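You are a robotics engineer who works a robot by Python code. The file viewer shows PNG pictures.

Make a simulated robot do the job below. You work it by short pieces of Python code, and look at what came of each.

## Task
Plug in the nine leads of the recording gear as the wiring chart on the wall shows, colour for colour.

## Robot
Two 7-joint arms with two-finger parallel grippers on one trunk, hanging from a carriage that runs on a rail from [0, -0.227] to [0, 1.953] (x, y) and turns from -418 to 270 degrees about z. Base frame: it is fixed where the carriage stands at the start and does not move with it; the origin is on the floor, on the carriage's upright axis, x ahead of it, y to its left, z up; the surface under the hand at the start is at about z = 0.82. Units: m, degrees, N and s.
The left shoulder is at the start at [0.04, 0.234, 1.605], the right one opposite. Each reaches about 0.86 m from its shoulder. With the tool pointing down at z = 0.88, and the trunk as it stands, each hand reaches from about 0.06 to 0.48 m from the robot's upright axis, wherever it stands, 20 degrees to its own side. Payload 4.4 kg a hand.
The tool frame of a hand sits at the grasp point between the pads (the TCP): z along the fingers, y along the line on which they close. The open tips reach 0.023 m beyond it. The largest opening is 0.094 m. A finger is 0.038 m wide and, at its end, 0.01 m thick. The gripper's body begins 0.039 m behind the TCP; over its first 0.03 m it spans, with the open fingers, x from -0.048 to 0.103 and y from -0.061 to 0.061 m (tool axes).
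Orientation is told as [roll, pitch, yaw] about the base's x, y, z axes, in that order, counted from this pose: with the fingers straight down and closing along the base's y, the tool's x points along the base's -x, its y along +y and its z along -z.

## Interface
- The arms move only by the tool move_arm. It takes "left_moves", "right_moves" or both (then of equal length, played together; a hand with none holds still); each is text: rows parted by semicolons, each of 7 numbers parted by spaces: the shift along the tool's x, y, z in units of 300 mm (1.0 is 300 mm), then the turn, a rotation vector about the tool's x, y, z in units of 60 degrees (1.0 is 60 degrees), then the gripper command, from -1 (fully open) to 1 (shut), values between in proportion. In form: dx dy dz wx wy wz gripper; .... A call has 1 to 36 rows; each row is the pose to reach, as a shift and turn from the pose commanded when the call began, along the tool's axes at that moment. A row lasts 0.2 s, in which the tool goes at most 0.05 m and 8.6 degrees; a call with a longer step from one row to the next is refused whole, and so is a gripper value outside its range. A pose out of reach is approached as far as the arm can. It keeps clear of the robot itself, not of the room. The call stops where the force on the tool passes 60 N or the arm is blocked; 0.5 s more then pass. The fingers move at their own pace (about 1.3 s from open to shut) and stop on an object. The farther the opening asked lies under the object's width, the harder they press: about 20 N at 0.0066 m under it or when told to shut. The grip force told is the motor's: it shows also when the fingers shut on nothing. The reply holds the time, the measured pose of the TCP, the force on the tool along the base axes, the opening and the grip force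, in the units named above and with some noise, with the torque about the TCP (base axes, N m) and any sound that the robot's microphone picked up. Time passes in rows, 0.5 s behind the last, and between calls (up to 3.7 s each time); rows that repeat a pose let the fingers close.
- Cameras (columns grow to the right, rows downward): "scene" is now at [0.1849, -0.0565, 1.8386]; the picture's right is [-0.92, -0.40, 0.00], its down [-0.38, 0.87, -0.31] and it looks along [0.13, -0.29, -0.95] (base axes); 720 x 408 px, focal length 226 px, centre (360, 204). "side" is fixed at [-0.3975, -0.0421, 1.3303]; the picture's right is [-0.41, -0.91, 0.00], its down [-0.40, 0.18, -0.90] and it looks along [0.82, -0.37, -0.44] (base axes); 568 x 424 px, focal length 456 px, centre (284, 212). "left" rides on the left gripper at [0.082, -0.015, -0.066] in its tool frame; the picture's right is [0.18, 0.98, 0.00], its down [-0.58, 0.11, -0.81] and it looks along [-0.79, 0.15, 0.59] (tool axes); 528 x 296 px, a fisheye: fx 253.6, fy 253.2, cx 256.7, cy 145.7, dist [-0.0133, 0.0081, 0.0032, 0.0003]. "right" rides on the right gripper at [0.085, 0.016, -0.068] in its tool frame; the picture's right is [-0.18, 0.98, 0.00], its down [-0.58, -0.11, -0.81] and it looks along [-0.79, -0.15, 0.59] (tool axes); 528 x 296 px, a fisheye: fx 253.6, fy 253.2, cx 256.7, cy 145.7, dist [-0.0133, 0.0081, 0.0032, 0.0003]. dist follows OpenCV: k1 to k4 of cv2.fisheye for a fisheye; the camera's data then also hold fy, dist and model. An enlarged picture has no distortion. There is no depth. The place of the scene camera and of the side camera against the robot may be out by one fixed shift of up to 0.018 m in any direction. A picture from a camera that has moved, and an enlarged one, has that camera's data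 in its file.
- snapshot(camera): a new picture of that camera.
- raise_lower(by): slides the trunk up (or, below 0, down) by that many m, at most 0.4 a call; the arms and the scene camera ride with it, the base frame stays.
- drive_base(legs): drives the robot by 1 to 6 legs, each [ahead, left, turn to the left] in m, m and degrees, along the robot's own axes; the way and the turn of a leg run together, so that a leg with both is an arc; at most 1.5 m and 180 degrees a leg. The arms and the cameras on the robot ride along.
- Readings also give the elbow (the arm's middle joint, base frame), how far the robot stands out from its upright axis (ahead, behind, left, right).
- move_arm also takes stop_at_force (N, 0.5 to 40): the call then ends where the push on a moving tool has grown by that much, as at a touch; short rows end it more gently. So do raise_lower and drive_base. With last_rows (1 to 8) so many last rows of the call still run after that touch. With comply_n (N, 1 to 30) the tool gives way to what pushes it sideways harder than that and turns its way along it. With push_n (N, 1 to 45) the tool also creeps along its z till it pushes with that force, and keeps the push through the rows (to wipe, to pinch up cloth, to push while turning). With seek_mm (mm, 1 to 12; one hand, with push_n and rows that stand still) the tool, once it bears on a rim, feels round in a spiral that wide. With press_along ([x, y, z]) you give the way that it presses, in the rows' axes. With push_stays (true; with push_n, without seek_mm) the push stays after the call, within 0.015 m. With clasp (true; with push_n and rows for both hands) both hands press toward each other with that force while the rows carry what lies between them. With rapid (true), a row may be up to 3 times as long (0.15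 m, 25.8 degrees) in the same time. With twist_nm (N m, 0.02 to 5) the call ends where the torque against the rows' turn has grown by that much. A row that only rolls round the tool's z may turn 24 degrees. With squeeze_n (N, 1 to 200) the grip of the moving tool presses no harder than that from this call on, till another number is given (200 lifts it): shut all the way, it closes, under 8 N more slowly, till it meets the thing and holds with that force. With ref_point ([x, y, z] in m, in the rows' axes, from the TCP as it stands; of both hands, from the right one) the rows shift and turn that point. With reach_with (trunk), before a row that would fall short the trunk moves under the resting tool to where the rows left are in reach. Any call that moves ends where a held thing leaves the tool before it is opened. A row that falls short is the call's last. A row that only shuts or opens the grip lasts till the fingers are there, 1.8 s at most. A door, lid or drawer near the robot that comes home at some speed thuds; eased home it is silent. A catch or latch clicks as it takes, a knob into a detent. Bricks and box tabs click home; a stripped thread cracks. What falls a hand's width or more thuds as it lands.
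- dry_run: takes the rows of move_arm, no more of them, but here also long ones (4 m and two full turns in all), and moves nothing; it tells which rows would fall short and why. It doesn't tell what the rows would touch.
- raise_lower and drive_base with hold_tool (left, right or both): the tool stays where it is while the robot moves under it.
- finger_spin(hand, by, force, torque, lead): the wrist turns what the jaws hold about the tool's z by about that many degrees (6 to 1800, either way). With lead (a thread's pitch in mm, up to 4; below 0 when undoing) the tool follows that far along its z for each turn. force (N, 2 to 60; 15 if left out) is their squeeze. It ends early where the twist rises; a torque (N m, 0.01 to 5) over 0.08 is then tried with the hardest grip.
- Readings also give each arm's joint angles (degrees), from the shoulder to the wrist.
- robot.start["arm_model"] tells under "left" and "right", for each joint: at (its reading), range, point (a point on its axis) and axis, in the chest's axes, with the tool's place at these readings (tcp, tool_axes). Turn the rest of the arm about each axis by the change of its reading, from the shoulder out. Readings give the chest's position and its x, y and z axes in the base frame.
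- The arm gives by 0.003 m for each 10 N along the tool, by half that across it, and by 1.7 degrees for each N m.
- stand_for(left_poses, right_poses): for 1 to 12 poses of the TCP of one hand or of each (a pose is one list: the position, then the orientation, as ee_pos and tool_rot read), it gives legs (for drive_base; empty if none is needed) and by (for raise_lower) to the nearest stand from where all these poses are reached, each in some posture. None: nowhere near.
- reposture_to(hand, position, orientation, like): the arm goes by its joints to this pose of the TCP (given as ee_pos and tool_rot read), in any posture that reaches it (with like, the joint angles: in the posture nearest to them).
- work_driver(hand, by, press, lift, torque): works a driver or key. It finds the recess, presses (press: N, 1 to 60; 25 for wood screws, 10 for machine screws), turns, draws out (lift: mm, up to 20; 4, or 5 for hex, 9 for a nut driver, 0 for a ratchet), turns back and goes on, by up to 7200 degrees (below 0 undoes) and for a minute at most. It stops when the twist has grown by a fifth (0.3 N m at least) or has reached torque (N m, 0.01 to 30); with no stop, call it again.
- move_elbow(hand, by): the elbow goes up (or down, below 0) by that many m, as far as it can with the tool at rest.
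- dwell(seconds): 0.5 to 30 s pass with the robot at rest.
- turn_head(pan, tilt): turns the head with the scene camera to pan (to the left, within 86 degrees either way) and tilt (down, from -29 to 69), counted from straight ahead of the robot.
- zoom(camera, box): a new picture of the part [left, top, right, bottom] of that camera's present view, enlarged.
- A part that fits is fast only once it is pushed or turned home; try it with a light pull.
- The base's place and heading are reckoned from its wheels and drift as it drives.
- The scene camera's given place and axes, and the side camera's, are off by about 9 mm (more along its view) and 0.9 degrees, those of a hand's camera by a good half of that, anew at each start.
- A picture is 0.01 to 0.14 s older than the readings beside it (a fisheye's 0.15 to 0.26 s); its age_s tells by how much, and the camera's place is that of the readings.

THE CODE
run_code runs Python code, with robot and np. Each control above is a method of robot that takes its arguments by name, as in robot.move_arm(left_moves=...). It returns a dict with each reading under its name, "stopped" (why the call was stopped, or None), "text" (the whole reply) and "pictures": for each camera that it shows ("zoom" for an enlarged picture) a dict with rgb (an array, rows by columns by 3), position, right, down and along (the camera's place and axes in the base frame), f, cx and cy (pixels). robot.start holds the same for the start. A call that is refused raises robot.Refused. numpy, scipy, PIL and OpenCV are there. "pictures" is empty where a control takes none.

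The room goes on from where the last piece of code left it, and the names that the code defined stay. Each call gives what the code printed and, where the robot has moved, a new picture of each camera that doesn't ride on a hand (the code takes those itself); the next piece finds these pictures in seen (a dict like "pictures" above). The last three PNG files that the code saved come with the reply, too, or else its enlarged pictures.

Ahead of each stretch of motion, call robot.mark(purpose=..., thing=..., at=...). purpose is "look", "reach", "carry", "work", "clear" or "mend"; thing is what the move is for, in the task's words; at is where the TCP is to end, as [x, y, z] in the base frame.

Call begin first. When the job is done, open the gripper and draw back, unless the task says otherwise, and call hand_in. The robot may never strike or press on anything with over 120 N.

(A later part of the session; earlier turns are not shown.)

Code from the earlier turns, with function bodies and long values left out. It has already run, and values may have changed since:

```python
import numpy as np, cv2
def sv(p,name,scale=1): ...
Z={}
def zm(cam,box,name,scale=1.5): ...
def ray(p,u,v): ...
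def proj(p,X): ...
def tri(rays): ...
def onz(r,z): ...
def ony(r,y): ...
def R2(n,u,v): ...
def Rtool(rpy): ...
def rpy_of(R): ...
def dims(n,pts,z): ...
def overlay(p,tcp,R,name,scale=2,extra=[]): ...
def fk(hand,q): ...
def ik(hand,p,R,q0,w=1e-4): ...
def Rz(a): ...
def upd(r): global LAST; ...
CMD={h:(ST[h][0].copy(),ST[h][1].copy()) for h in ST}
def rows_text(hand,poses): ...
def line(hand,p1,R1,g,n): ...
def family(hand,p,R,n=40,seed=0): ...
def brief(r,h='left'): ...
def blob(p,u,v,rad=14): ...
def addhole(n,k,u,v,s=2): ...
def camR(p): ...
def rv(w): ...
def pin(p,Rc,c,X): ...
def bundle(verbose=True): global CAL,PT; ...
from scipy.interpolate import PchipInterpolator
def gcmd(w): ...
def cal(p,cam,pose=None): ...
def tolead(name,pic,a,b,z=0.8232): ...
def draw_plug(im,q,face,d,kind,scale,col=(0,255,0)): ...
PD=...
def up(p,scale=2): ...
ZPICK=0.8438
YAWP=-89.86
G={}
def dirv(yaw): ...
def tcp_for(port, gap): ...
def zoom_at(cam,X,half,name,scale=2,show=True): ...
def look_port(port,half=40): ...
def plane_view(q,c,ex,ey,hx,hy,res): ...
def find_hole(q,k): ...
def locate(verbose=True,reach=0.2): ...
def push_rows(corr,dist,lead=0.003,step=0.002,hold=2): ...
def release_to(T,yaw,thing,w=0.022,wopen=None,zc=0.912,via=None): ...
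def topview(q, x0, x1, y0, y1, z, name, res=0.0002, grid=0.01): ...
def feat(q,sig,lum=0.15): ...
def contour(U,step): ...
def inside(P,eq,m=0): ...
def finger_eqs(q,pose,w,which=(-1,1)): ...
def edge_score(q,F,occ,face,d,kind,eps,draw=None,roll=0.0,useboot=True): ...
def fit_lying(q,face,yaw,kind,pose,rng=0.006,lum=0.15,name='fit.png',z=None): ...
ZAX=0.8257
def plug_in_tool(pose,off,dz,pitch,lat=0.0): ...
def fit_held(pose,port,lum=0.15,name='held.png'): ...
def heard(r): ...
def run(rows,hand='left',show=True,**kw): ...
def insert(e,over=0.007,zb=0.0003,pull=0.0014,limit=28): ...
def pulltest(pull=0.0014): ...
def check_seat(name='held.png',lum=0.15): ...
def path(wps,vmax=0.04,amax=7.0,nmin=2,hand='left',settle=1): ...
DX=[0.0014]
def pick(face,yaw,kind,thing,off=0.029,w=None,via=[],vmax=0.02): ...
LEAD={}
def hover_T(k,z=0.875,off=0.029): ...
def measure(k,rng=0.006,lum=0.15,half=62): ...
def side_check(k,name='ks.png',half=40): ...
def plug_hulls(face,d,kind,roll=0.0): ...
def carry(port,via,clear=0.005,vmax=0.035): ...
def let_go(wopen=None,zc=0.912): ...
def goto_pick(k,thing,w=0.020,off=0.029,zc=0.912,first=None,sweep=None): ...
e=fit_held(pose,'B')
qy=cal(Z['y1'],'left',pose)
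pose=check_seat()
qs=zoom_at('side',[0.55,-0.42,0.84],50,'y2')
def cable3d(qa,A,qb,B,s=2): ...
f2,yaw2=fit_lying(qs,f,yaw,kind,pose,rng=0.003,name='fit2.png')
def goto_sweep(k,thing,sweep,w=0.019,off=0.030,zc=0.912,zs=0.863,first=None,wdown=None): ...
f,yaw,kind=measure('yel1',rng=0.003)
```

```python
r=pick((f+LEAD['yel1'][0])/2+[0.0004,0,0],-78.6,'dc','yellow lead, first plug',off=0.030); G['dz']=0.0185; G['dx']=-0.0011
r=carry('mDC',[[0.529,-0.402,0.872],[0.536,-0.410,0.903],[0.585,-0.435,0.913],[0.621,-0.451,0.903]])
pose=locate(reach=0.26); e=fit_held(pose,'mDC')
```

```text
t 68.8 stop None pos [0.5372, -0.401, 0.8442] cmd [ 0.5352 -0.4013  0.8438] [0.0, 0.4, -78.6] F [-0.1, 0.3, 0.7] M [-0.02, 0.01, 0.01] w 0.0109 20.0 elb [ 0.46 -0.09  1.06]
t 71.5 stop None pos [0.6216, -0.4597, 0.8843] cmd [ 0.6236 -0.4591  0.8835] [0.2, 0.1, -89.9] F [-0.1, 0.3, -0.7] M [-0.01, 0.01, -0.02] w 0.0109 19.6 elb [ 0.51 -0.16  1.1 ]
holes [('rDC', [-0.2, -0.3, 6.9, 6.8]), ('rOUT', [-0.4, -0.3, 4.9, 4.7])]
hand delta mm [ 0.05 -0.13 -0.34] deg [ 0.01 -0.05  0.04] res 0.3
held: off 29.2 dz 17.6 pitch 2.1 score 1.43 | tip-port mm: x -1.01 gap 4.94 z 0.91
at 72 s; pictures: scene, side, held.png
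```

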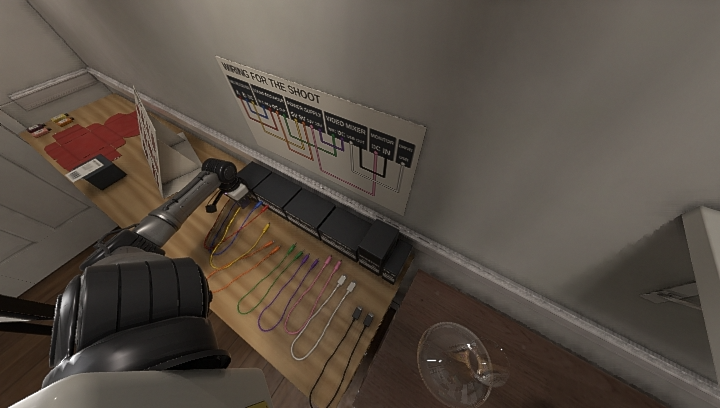

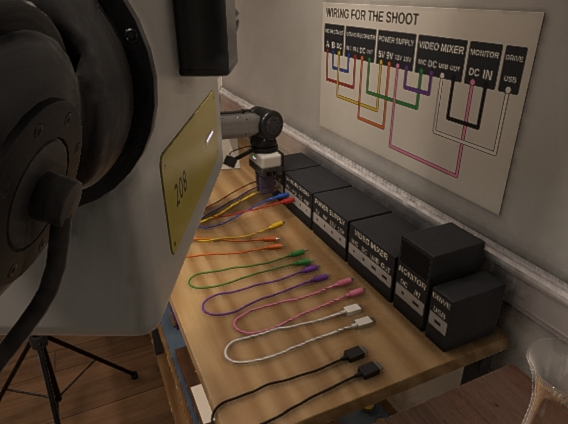

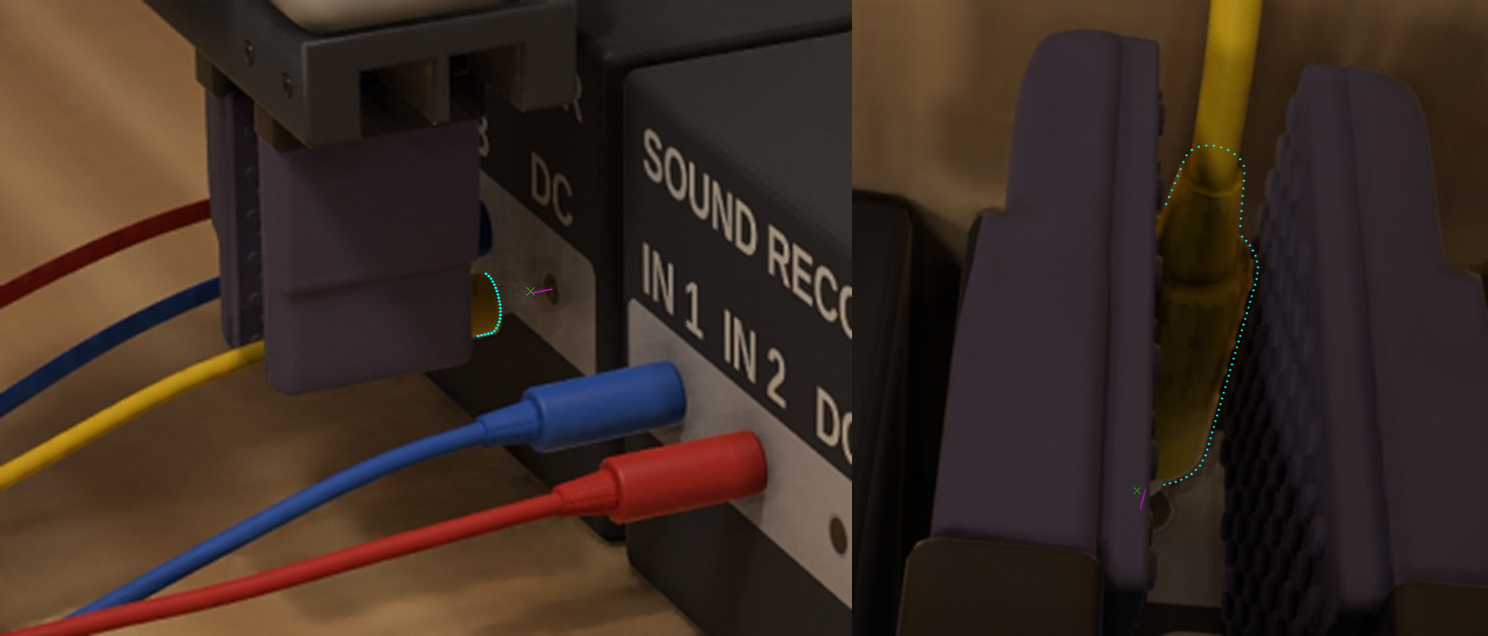

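```python
r=insert(e,over=0.0085,pull=0.001)
pose=check_seat()
qs=zoom_at('side',[0.45,-0.40,0.84],60,'y2')
z=robot.zoom(camera='scene',box=[180,185,360,325])['pictures']['zoom']; sv(z,'kc.png',1.5)
```

```text
t 74.1 stop None pos [0.6248, -0.4733, 0.8829] cmd [ 0.6247 -0.481   0.8829] [-0.2, 0.9, -90.0] F [-5.1, 14.8, 7.0] M [0.11, 0.12, -0.16] w 0.0108 19.4 elb [ 0.51 -0.18  1.1 ]
  >> ['heard: snap']
t 75.2 stop None pos [0.6247, -0.4731, 0.8827] cmd [ 0.6247 -0.4715  0.8829] [0.1, 0.4, -89.9] F [-0.6, -2.7, -3.5] M [0.11, 0.01, -0.04] w 0.0109 20.5 elb [ 0.51 -0.18  1.1 ]
holes [('rDC', [-1.4, 0.1, 7.1, 6.9]), ('rOUT', [-1.9, 0.1, 5.0, 4.7])]
hand delta mm [ 0.52 -0.75 -0.45] deg [ 0.   -0.09  0.13] res 0.4
held: off 30.1 dz 17.6 pitch 3.5 score 1.36 | tip-port mm: x 0.53 gap -8.93 z 0.33
face gap mm -0.4
at 75 s; pictures: scene, side, held.png, y2.png, kc.png
```

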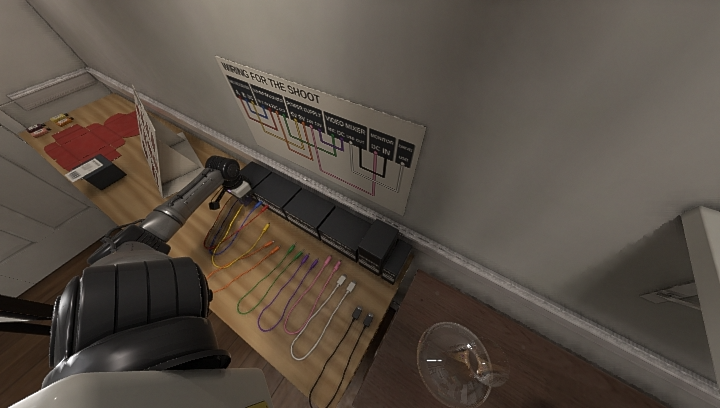

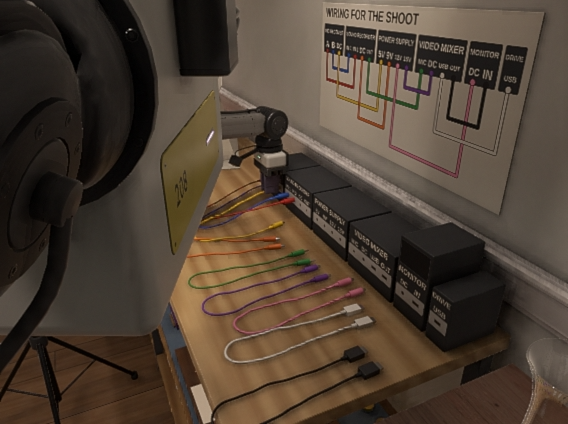

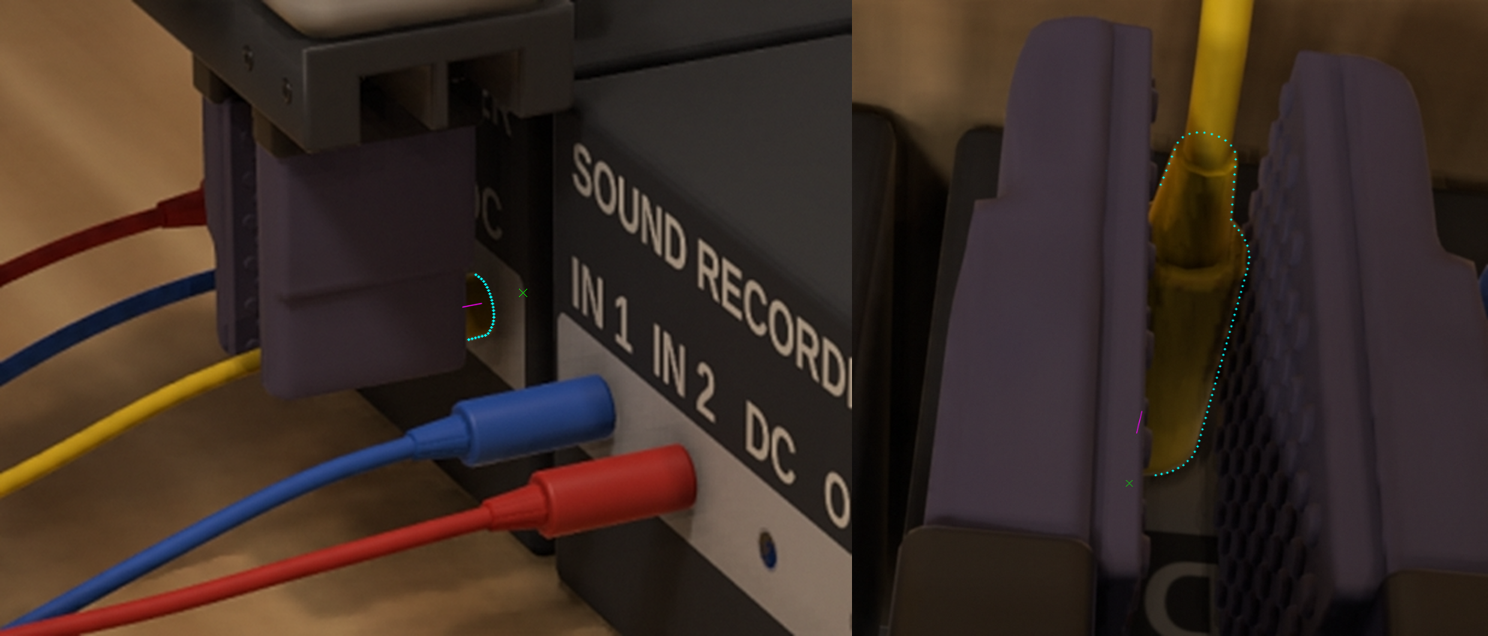

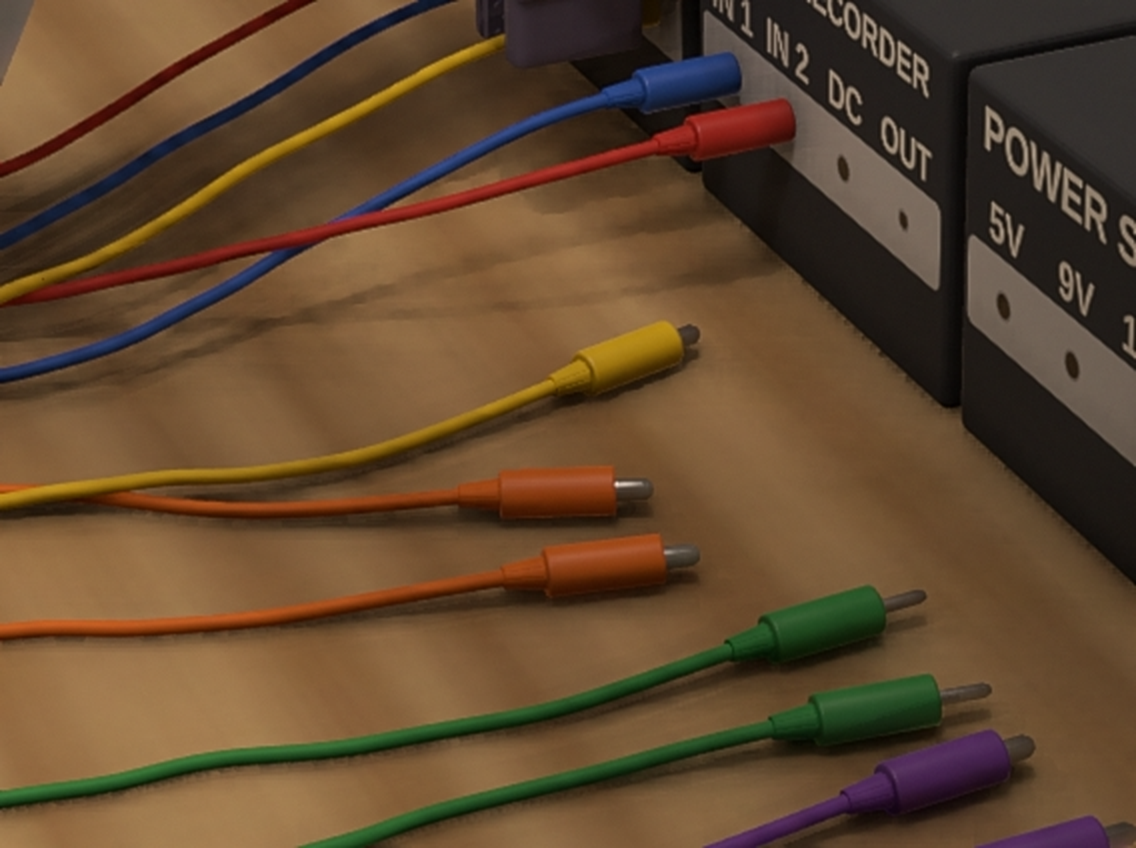

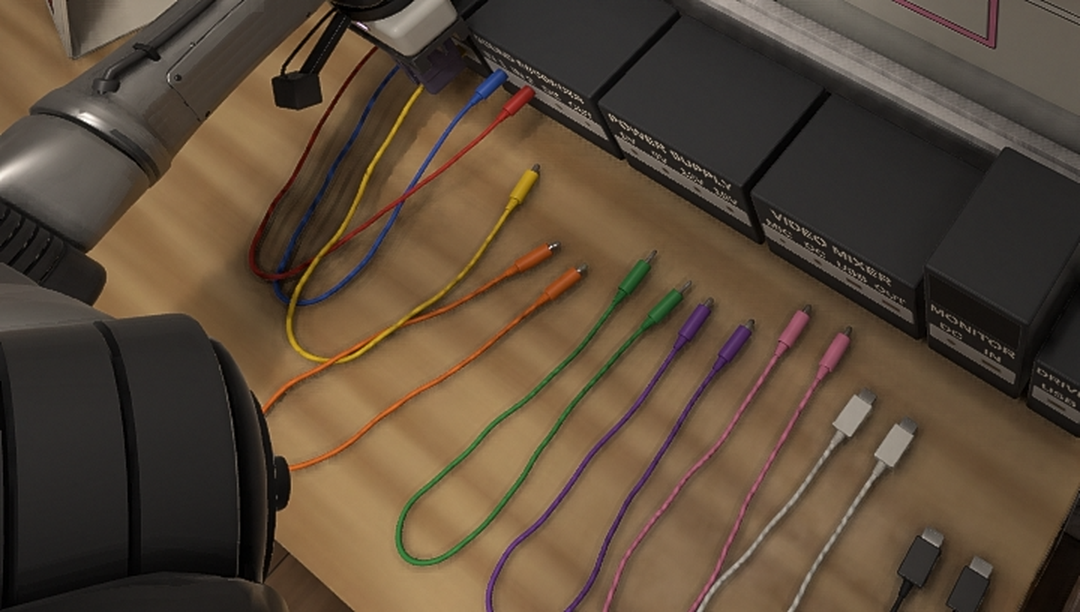

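```python
def seed(k,q,tip,boot,s=2):
    kind=LEAD[k][2]; A=onz(ray(q,tip[0]/s,tip[1]/s),ZAX); B=onz(ray(q,boot[0]/s,boot[1]/s),ZAX); d=(A-B)/np.linalg.norm(A-B)
    print(k,'len %.1f'%(1e3*np.linalg.norm(A-B)),end=' '); LEAD[k]=(A-d*PD[kind][2],np.degrees(np.arctan2(d[1],d[0])),kind); print(LEAD[k][:2])
def side_fit(k,rng=0.003,lum=0.15,name='fit.png',half=32):
    f,yaw,kind=LEAD[k]; q=zoom_at('side',f-dirv(yaw)*0.015,half,'ks',show=False)
    f,yaw=fit_lying(q,f,yaw,kind,CMD['left'],rng=rng,lum=lum,name=name); LEAD[k]=(f,yaw,kind)
seed('or2',qs,(699,554),(503,576)); seed('or1',qs,(653,488),(459,496)); seed('yel2',qs,(699,332),(553,386))
side_fit('or2'); side_fit('or1',name='fit2.png'); side_fit('yel2',name='fit3.png')
```

```text
or2 len 47.3 (array([ 0.403 , -0.4047,  0.8257]), np.float64(-102.60997448721328))
or1 len 47.4 (array([ 0.4377, -0.4082,  0.8257]), np.float64(-110.31096931752352))
yel2 len 47.7 (array([ 0.5029, -0.4527,  0.8257]), np.float64(-76.32871836860788))
lying fit: face [ 0.402  -0.404   0.8257] yaw -103.2 shift [-1.   0.7 -0.6] score 0.574
lying fit: face [ 0.4383 -0.4076  0.8257] yaw -110.0 shift [0.6 0.5 0.3] score 0.595
lying fit: face [ 0.5038 -0.4521  0.8257] yaw -75.3 shift [0.9 0.7 1. ] score 0.629
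at 75 s; pictures: fit.png, fit2.png, fit3.png
```

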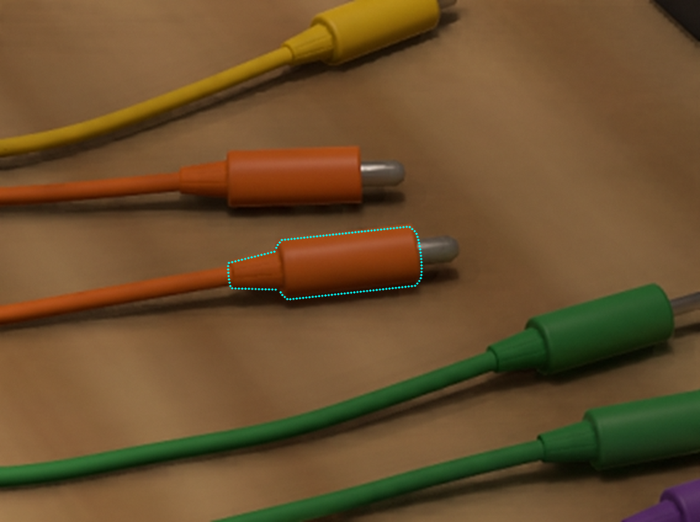

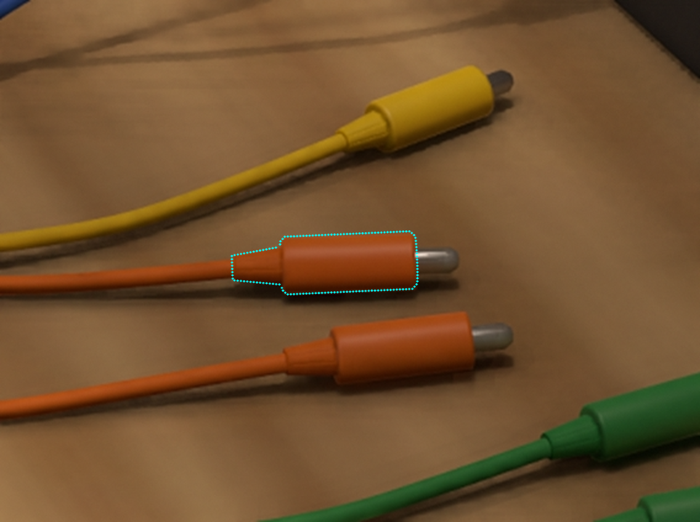

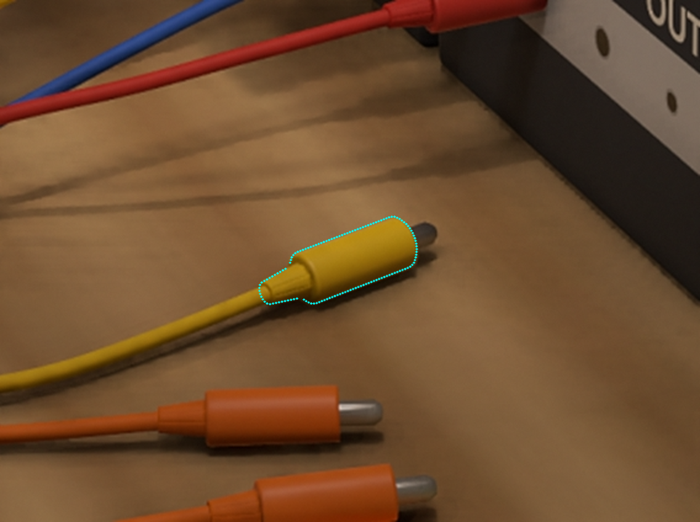

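```python
DX[0]=0.0010
r=goto_pick('or2','orange lead, first plug',w=0.022)
G['dz']=0.0183
r=carry('9V',[[0.404,-0.390,0.872],[0.388,-0.435,0.886]])
pose=locate(); e=fit_held(pose,'9V')
```

```text
t 80.9 stop None pos [0.4076, -0.3753, 0.8441] cmd [ 0.4076 -0.3758  0.8438] [0.1, 0.1, -103.3] F [-0.6, -0.5, 0.0] M [0.02, 0.0, 0.02] w 0.0107 20.1 elb [ 0.45 -0.06  1.07]
t 82.8 stop None pos [0.3814, -0.4602, 0.884] cmd [ 0.3817 -0.4607  0.8834] [0.0, 0.2, -89.9] F [0.1, -0.1, -0.3] M [0.02, 0.0, 0.02] w 0.0108 20.2 elb [ 0.45 -0.14  1.03]
holes [('rDC', [-0.5, 0.7, 7.0, 6.8]), ('rOUT', [-0.4, 0.8, 4.9, 4.7]), ('12V', [-0.5, 0.6, 6.9, 6.7]), ('15V', [-0.6, 0.6, 7.0, 6.8]), ('MIC', [-0.7, 0.6, 4.9, 4.7]), ('vDC', [-0.8, 0.5, 7.1, 6.9])]
hand delta mm [ 0.4  -0.13  0.56] deg [-0.02 -0.09  0.06] res 0.3
held: off 28.9 dz 18.2 pitch 0.2 score 1.40 | tip-port mm: x -0.53 gap 4.30 z 0.72
at 83 s; pictures: scene, side, held.png
```

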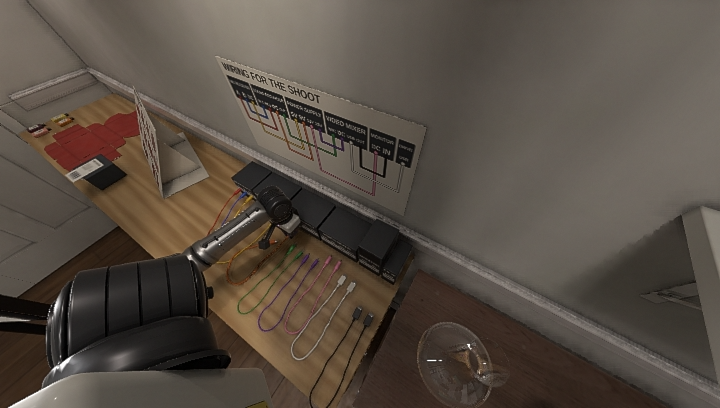

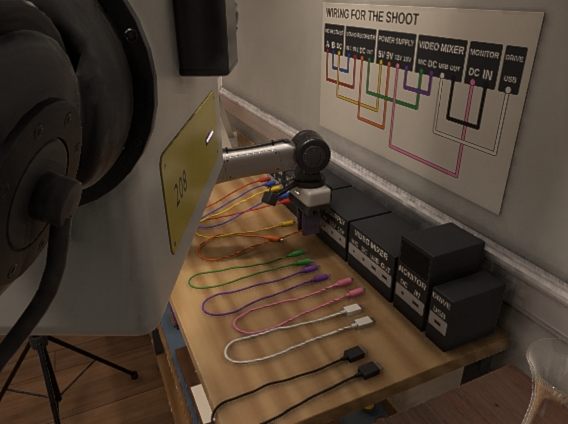

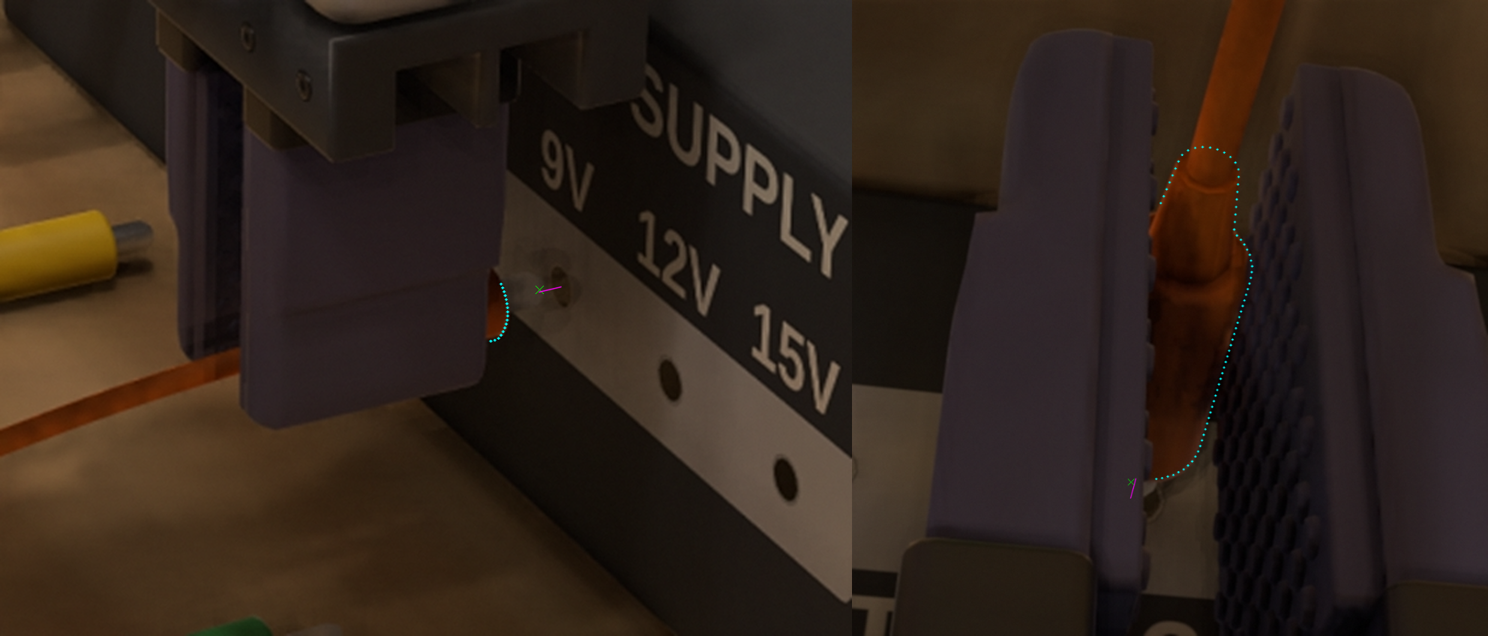

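```python
r=insert(e,over=0.0075,pull=0.0008)
pose=check_seat()
qs=zoom_at('side',[0.45,-0.40,0.84],60,'y2')
qy=zoom_at('left',[0.49,-0.44,0.83],60,'y1',show=False); qy=cal(Z['y1'],'left',pose); sv(qy,'y1.png',2)
```

```text
t 85.4 stop None pos [0.3827, -0.4735, 0.8821] cmd [ 0.3822 -0.481   0.883 ] [0.1, 0.9, -90.0] F [-0.5, 15.1, 5.6] M [0.05, 0.02, 0.03] w 0.0108 20.3 elb [ 0.45 -0.16  1.03]
  >> ['heard: snap']
t 86.5 stop None pos [0.3826, -0.4733, 0.8818] cmd [ 0.3822 -0.4727  0.883 ] [0.0, 0.3, -89.9] F [-0.1, -2.9, -3.7] M [0.1, 0.01, 0.03] w 0.0108 20.1 elb [ 0.45 -0.15  1.03]
holes [('rDC', [1.1, 1.4, 7.0, 6.8]), ('rOUT', [0.8, 1.5, 4.9, 4.8]), ('12V', [-0.6, 1.2, 7.0, 6.8]), ('15V', [-1.2, 1.3, 7.1, 6.9]), ('MIC', [-2.0, 1.1, 5.0, 4.7]), ('vDC', [-2.6, 1.1, 7.1, 6.9])]
hand delta mm [ 0.38 -1.61  0.1 ] deg [-0.02 -0.13  0.08] res 0.3
held: off 28.8 dz 17.8 pitch 1.3 score 1.40 | tip-port mm: x -0.00 gap -9.11 z 0.40
face gap mm -0.6
at 87 s; pictures: scene, side, held.png, y2.png, y1.png
```

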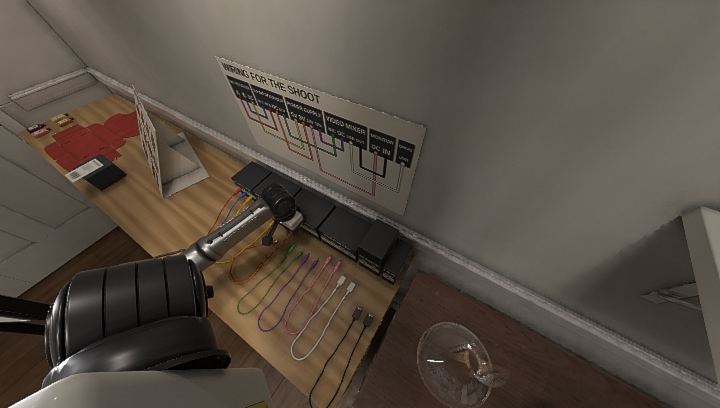

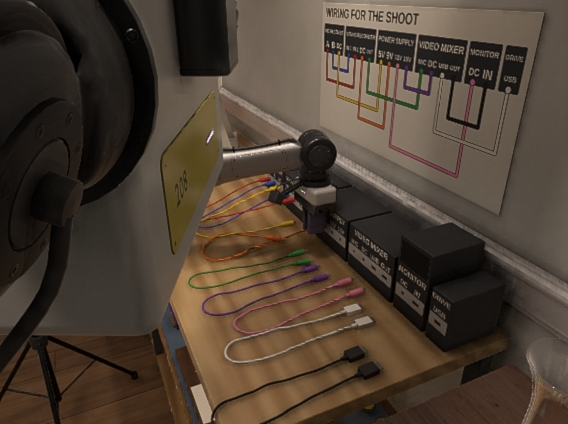

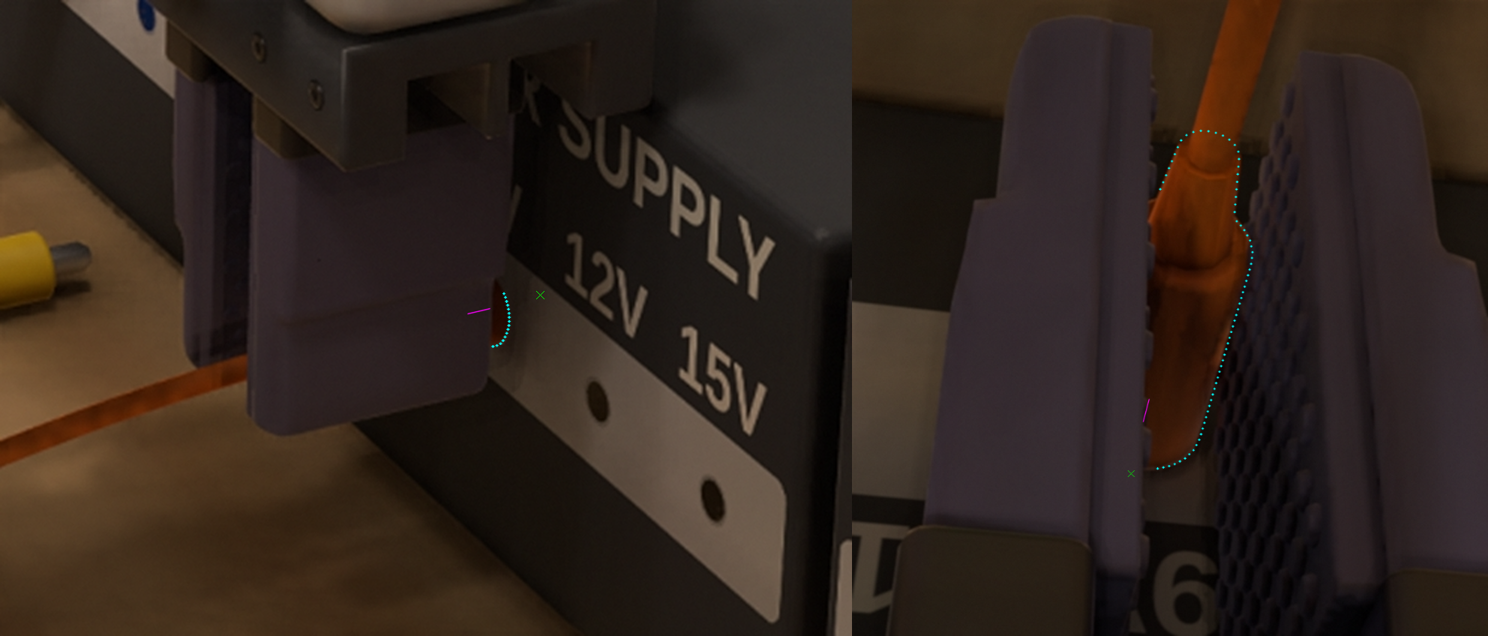

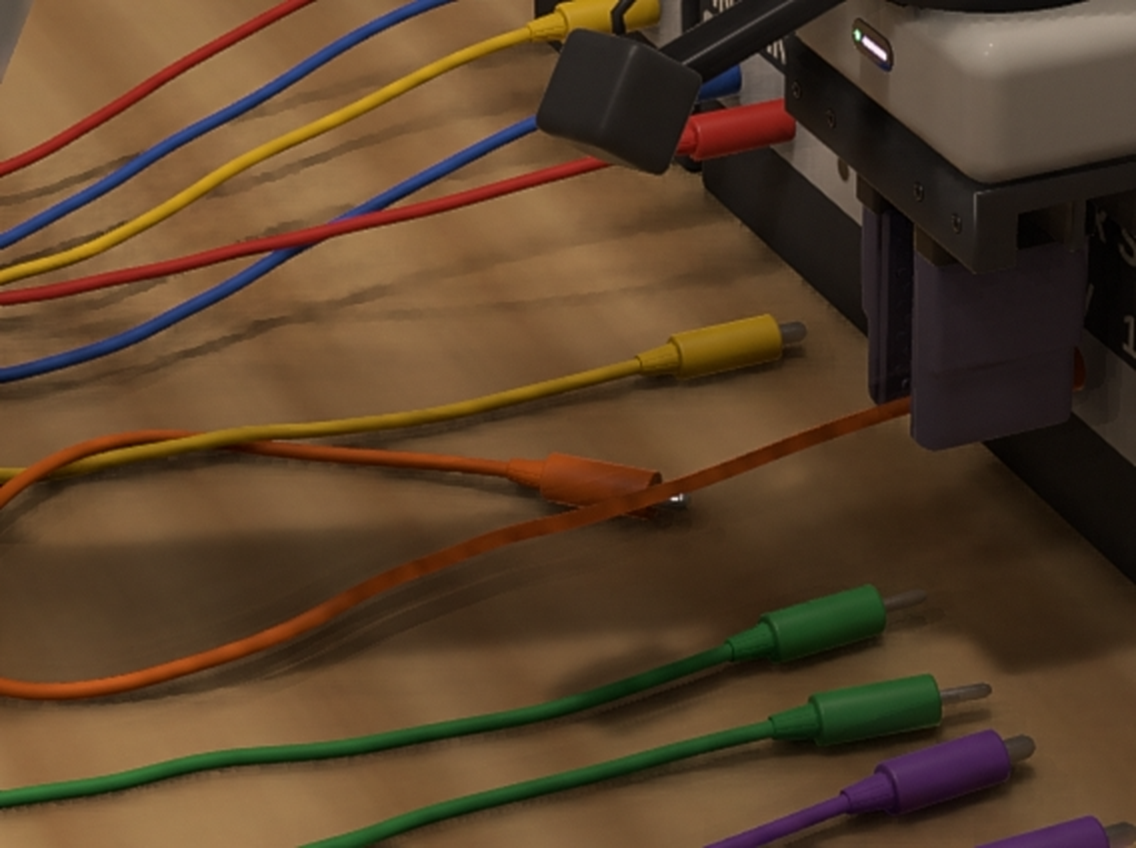

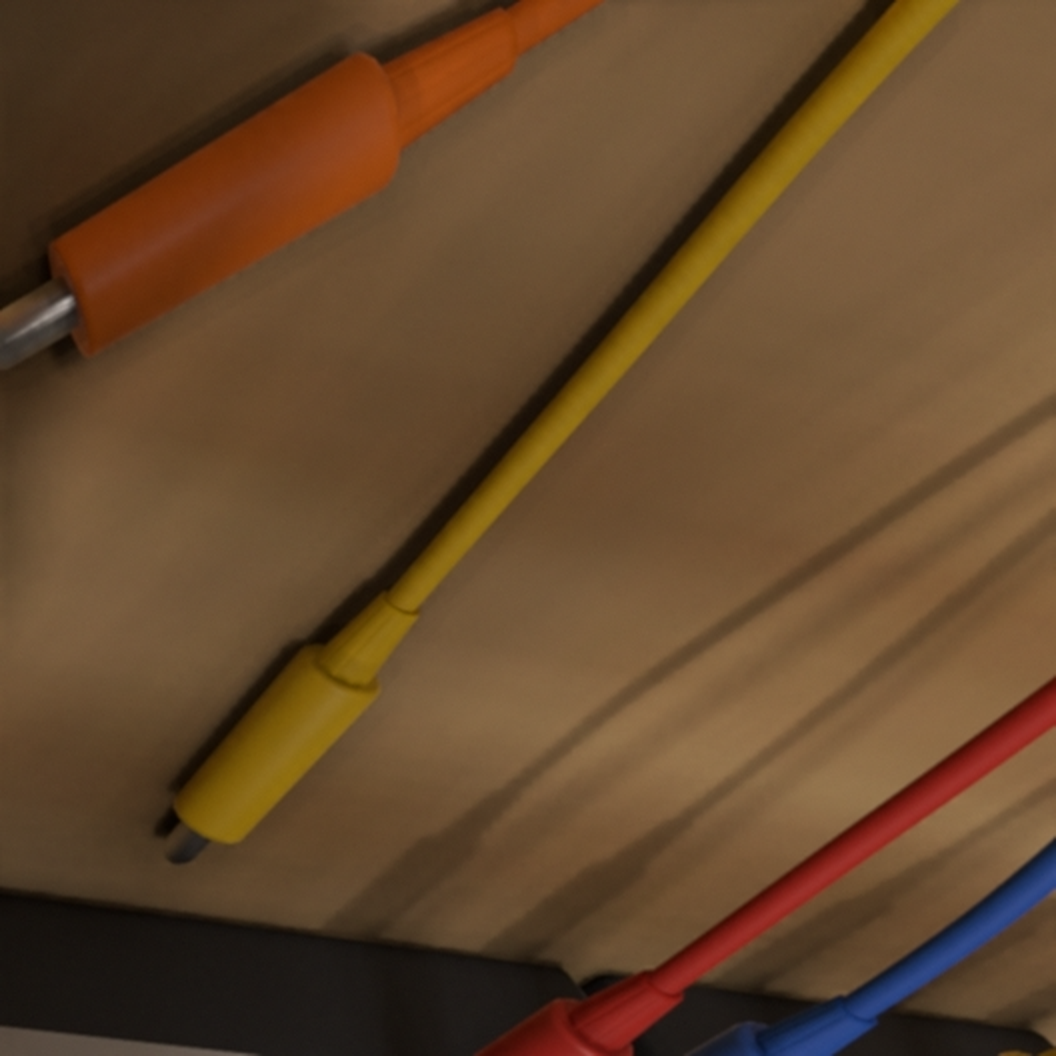

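```python
seed('yel2',qy,(174,858),(404,602)); f,yaw,kind=measure('yel2',rng=0.003,half=40); side_check('yel2')
seed('or1',qs,(690,502),(508,470))
```

```text
yel2 len 47.8 (array([ 0.4945, -0.4784,  0.8257]), np.float64(-89.90771387591455))
holes [('rDC', [1.1, 1.4, 7.0, 6.8]), ('rOUT', [0.8, 1.5, 4.9, 4.8]), ('12V', [-0.7, 1.2, 7.0, 6.8]), ('15V', [-1.2, 1.3, 7.1, 6.9]), ('MIC', [-2.0, 1.1, 5.0, 4.7]), ('vDC', [-2.6, 1.1, 7.1, 6.9])]
hand delta mm [ 0.38 -1.61  0.1 ] deg [-0.02 -0.13  0.08] res 0.3
lying fit: face [ 0.4938 -0.4779  0.8257] yaw -90.2 shift [-0.6  0.5 -0.3] score 0.674
or1 len 47.7 (array([ 0.4306, -0.4154,  0.8257]), np.float64(-134.4993573010681))
at 87 s; pictures: fit.png, ks.png
```

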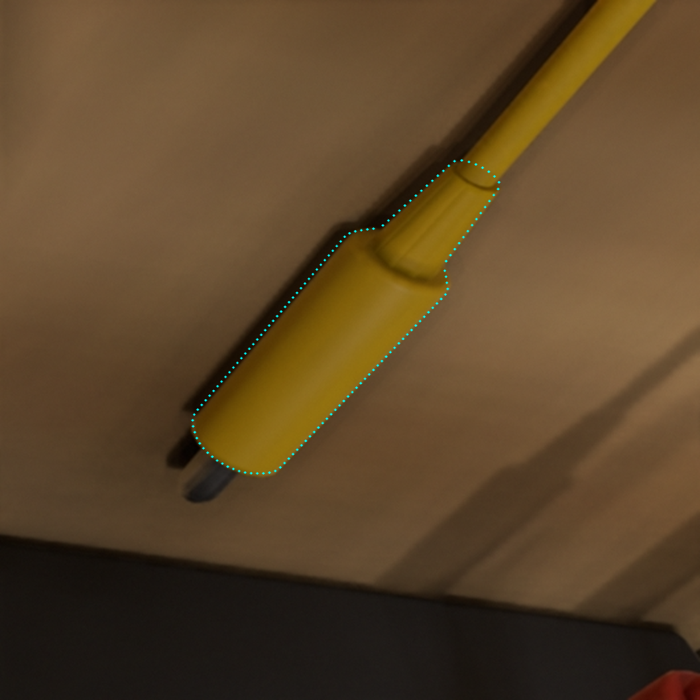

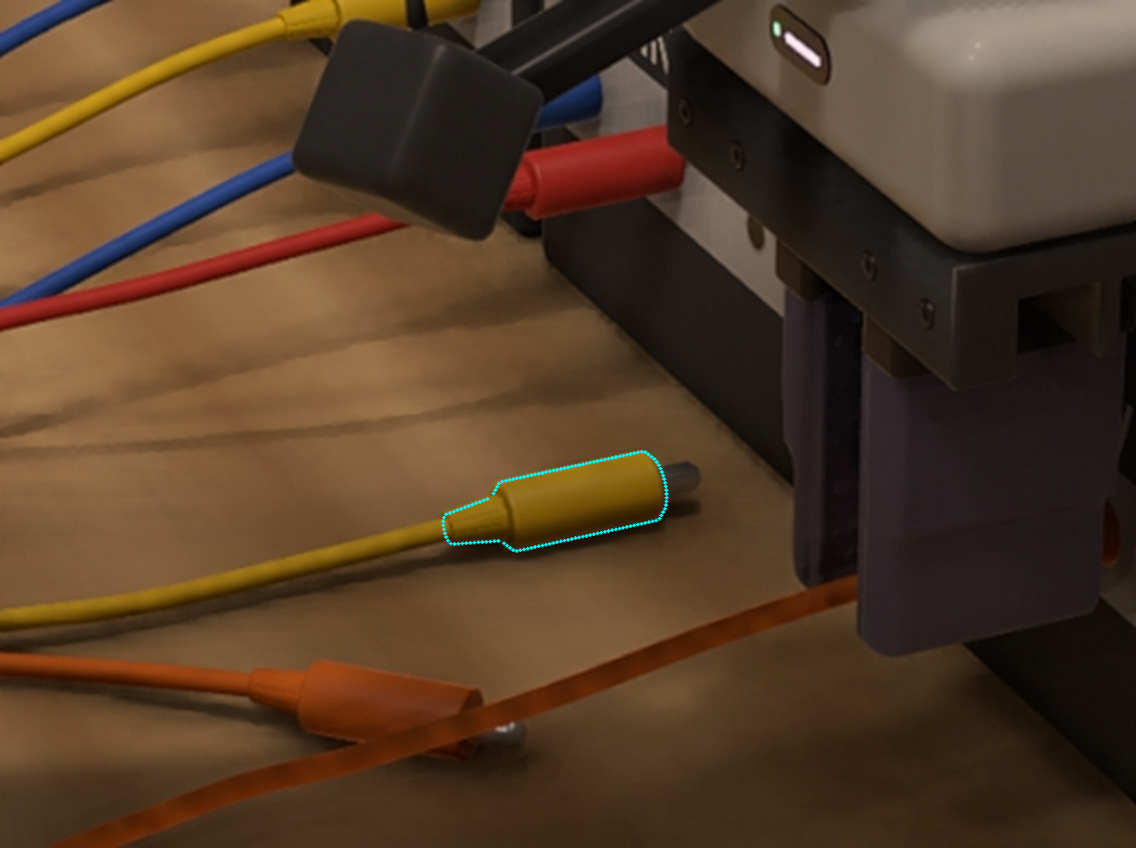

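```python
r=goto_pick('yel2','yellow lead, second plug',w=0.021,off=0.030,first=let_go()+[(np.array([0.41,-0.452,0.912]),[0,0,YAWP],0.021)])
G['dz']=0.0181; G['dx']=-0.0007
r=carry('5V',[[0.484,-0.448,0.866],[0.445,-0.451,0.884],[0.419,-0.454,0.885]])
pose=locate(); e=fit_held(pose,'5V')
```

```text
t 91.3 stop None pos [0.4928, -0.447, 0.8444] cmd [ 0.4929 -0.4479  0.8438] [0.0, 0.2, -90.4] F [0.9, 0.1, -0.1] M [-0.01, -0.01, -0.03] w 0.0109 20.0 elb [ 0.46 -0.13  1.05]
t 93.4 stop None pos [0.4156, -0.4594, 0.8818] cmd [ 0.416  -0.4596  0.8832] [0.1, 0.2, -89.9] F [-0.1, 0.4, -0.2] M [0.01, 0.02, 0.02] w 0.0108 20.4 elb [ 0.46 -0.13  1.04]
holes [('rDC', [-0.3, 0.1, 7.0, 6.8]), ('rOUT', [-0.4, 0.1, 5.0, 4.8]), ('12V', [-0.4, -0.4, 7.0, 6.8]), ('15V', [-0.6, -0.3, 7.0, 6.8]), ('MIC', [-0.6, -0.5, 4.9, 4.8])]
hand delta mm [ 0.38 -0.13 -0.2 ] deg [ 0.01 -0.15  0.01] res 0.5
held: off 29.6 dz 19.0 pitch -0.7 score 1.51 | tip-port mm: x -0.26 gap 4.58 z -1.19
at 93 s; pictures: scene, side, held.png
```

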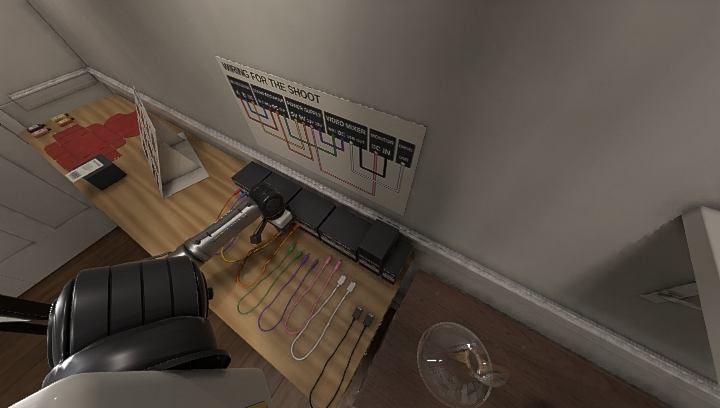

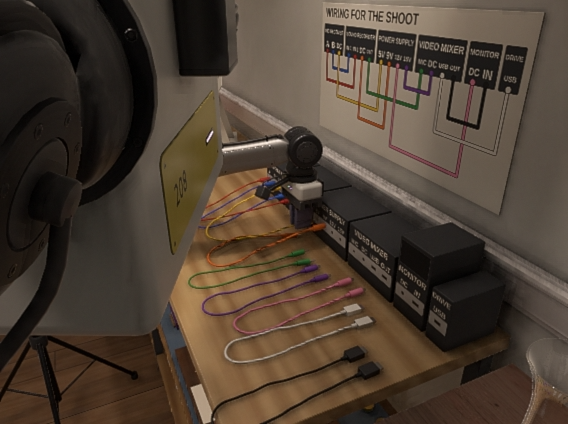

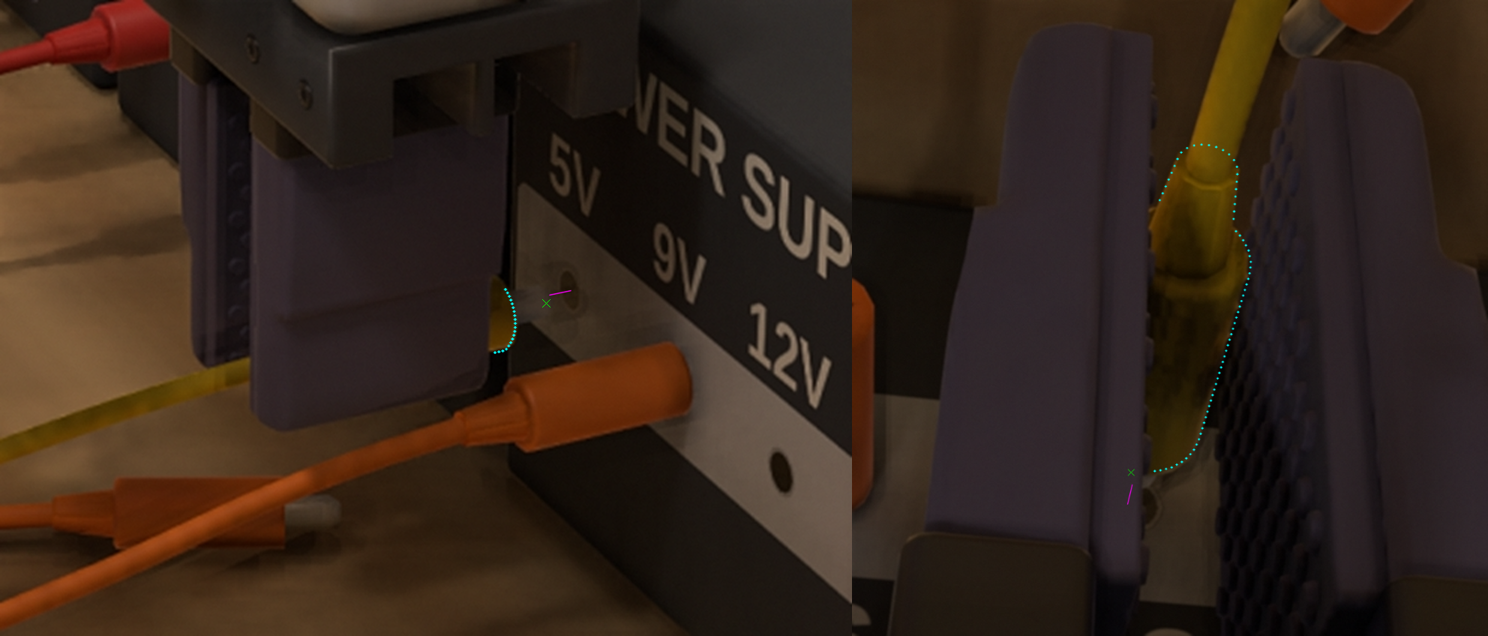

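```python
r=insert(e,over=0.0075,pull=0.0008,zb=0.0)
pose=check_seat()
qs=zoom_at('side',[0.45,-0.40,0.84],60,'y2')
sv(robot.snapshot(camera='left')['pictures']['left'],'l.png',2)
z=robot.zoom(camera='scene',box=[190,195,330,305])['pictures']['zoom']; sv(z,'kc.png',1.5); Z['kc']=z
```

```text
t 96.0 stop None pos [0.4163, -0.4726, 0.8839] cmd [ 0.4163 -0.4801  0.8844] [0.0, 0.8, -90.0] F [-1.0, 14.2, 3.3] M [0.12, 0.02, -0.07] w 0.0108 20.1 elb [ 0.46 -0.15  1.04]
  >> ['heard: snap']
t 97.1 stop None pos [0.4162, -0.4724, 0.8835] cmd [ 0.4162 -0.4718  0.8844] [0.2, 0.2, -89.9] F [-0.1, -5.6, -4.2] M [0.04, 0.03, 0.02] w 0.0108 20.0 elb [ 0.46 -0.14  1.04]
holes [('rDC', [0.5, 0.7, 7.1, 6.8]), ('rOUT', [0.2, 0.7, 4.9, 4.7]), ('12V', [-1.1, 0.4, 7.0, 6.8]), ('15V', [-1.4, 0.3, 7.0, 6.9]), ('MIC', [-2.0, 0.1, 5.0, 4.7])]
hand delta mm [ 0.49 -1.29 -0.42] deg [-0.01 -0.15  0.  ] res 0.3
held: off 29.8 dz 18.7 pitch 0.7 score 1.40 | tip-port mm: x 0.09 gap -9.05 z 0.33
face gap mm -0.5
at 97 s; pictures: scene, side, y2.png, l.png, kc.png
```

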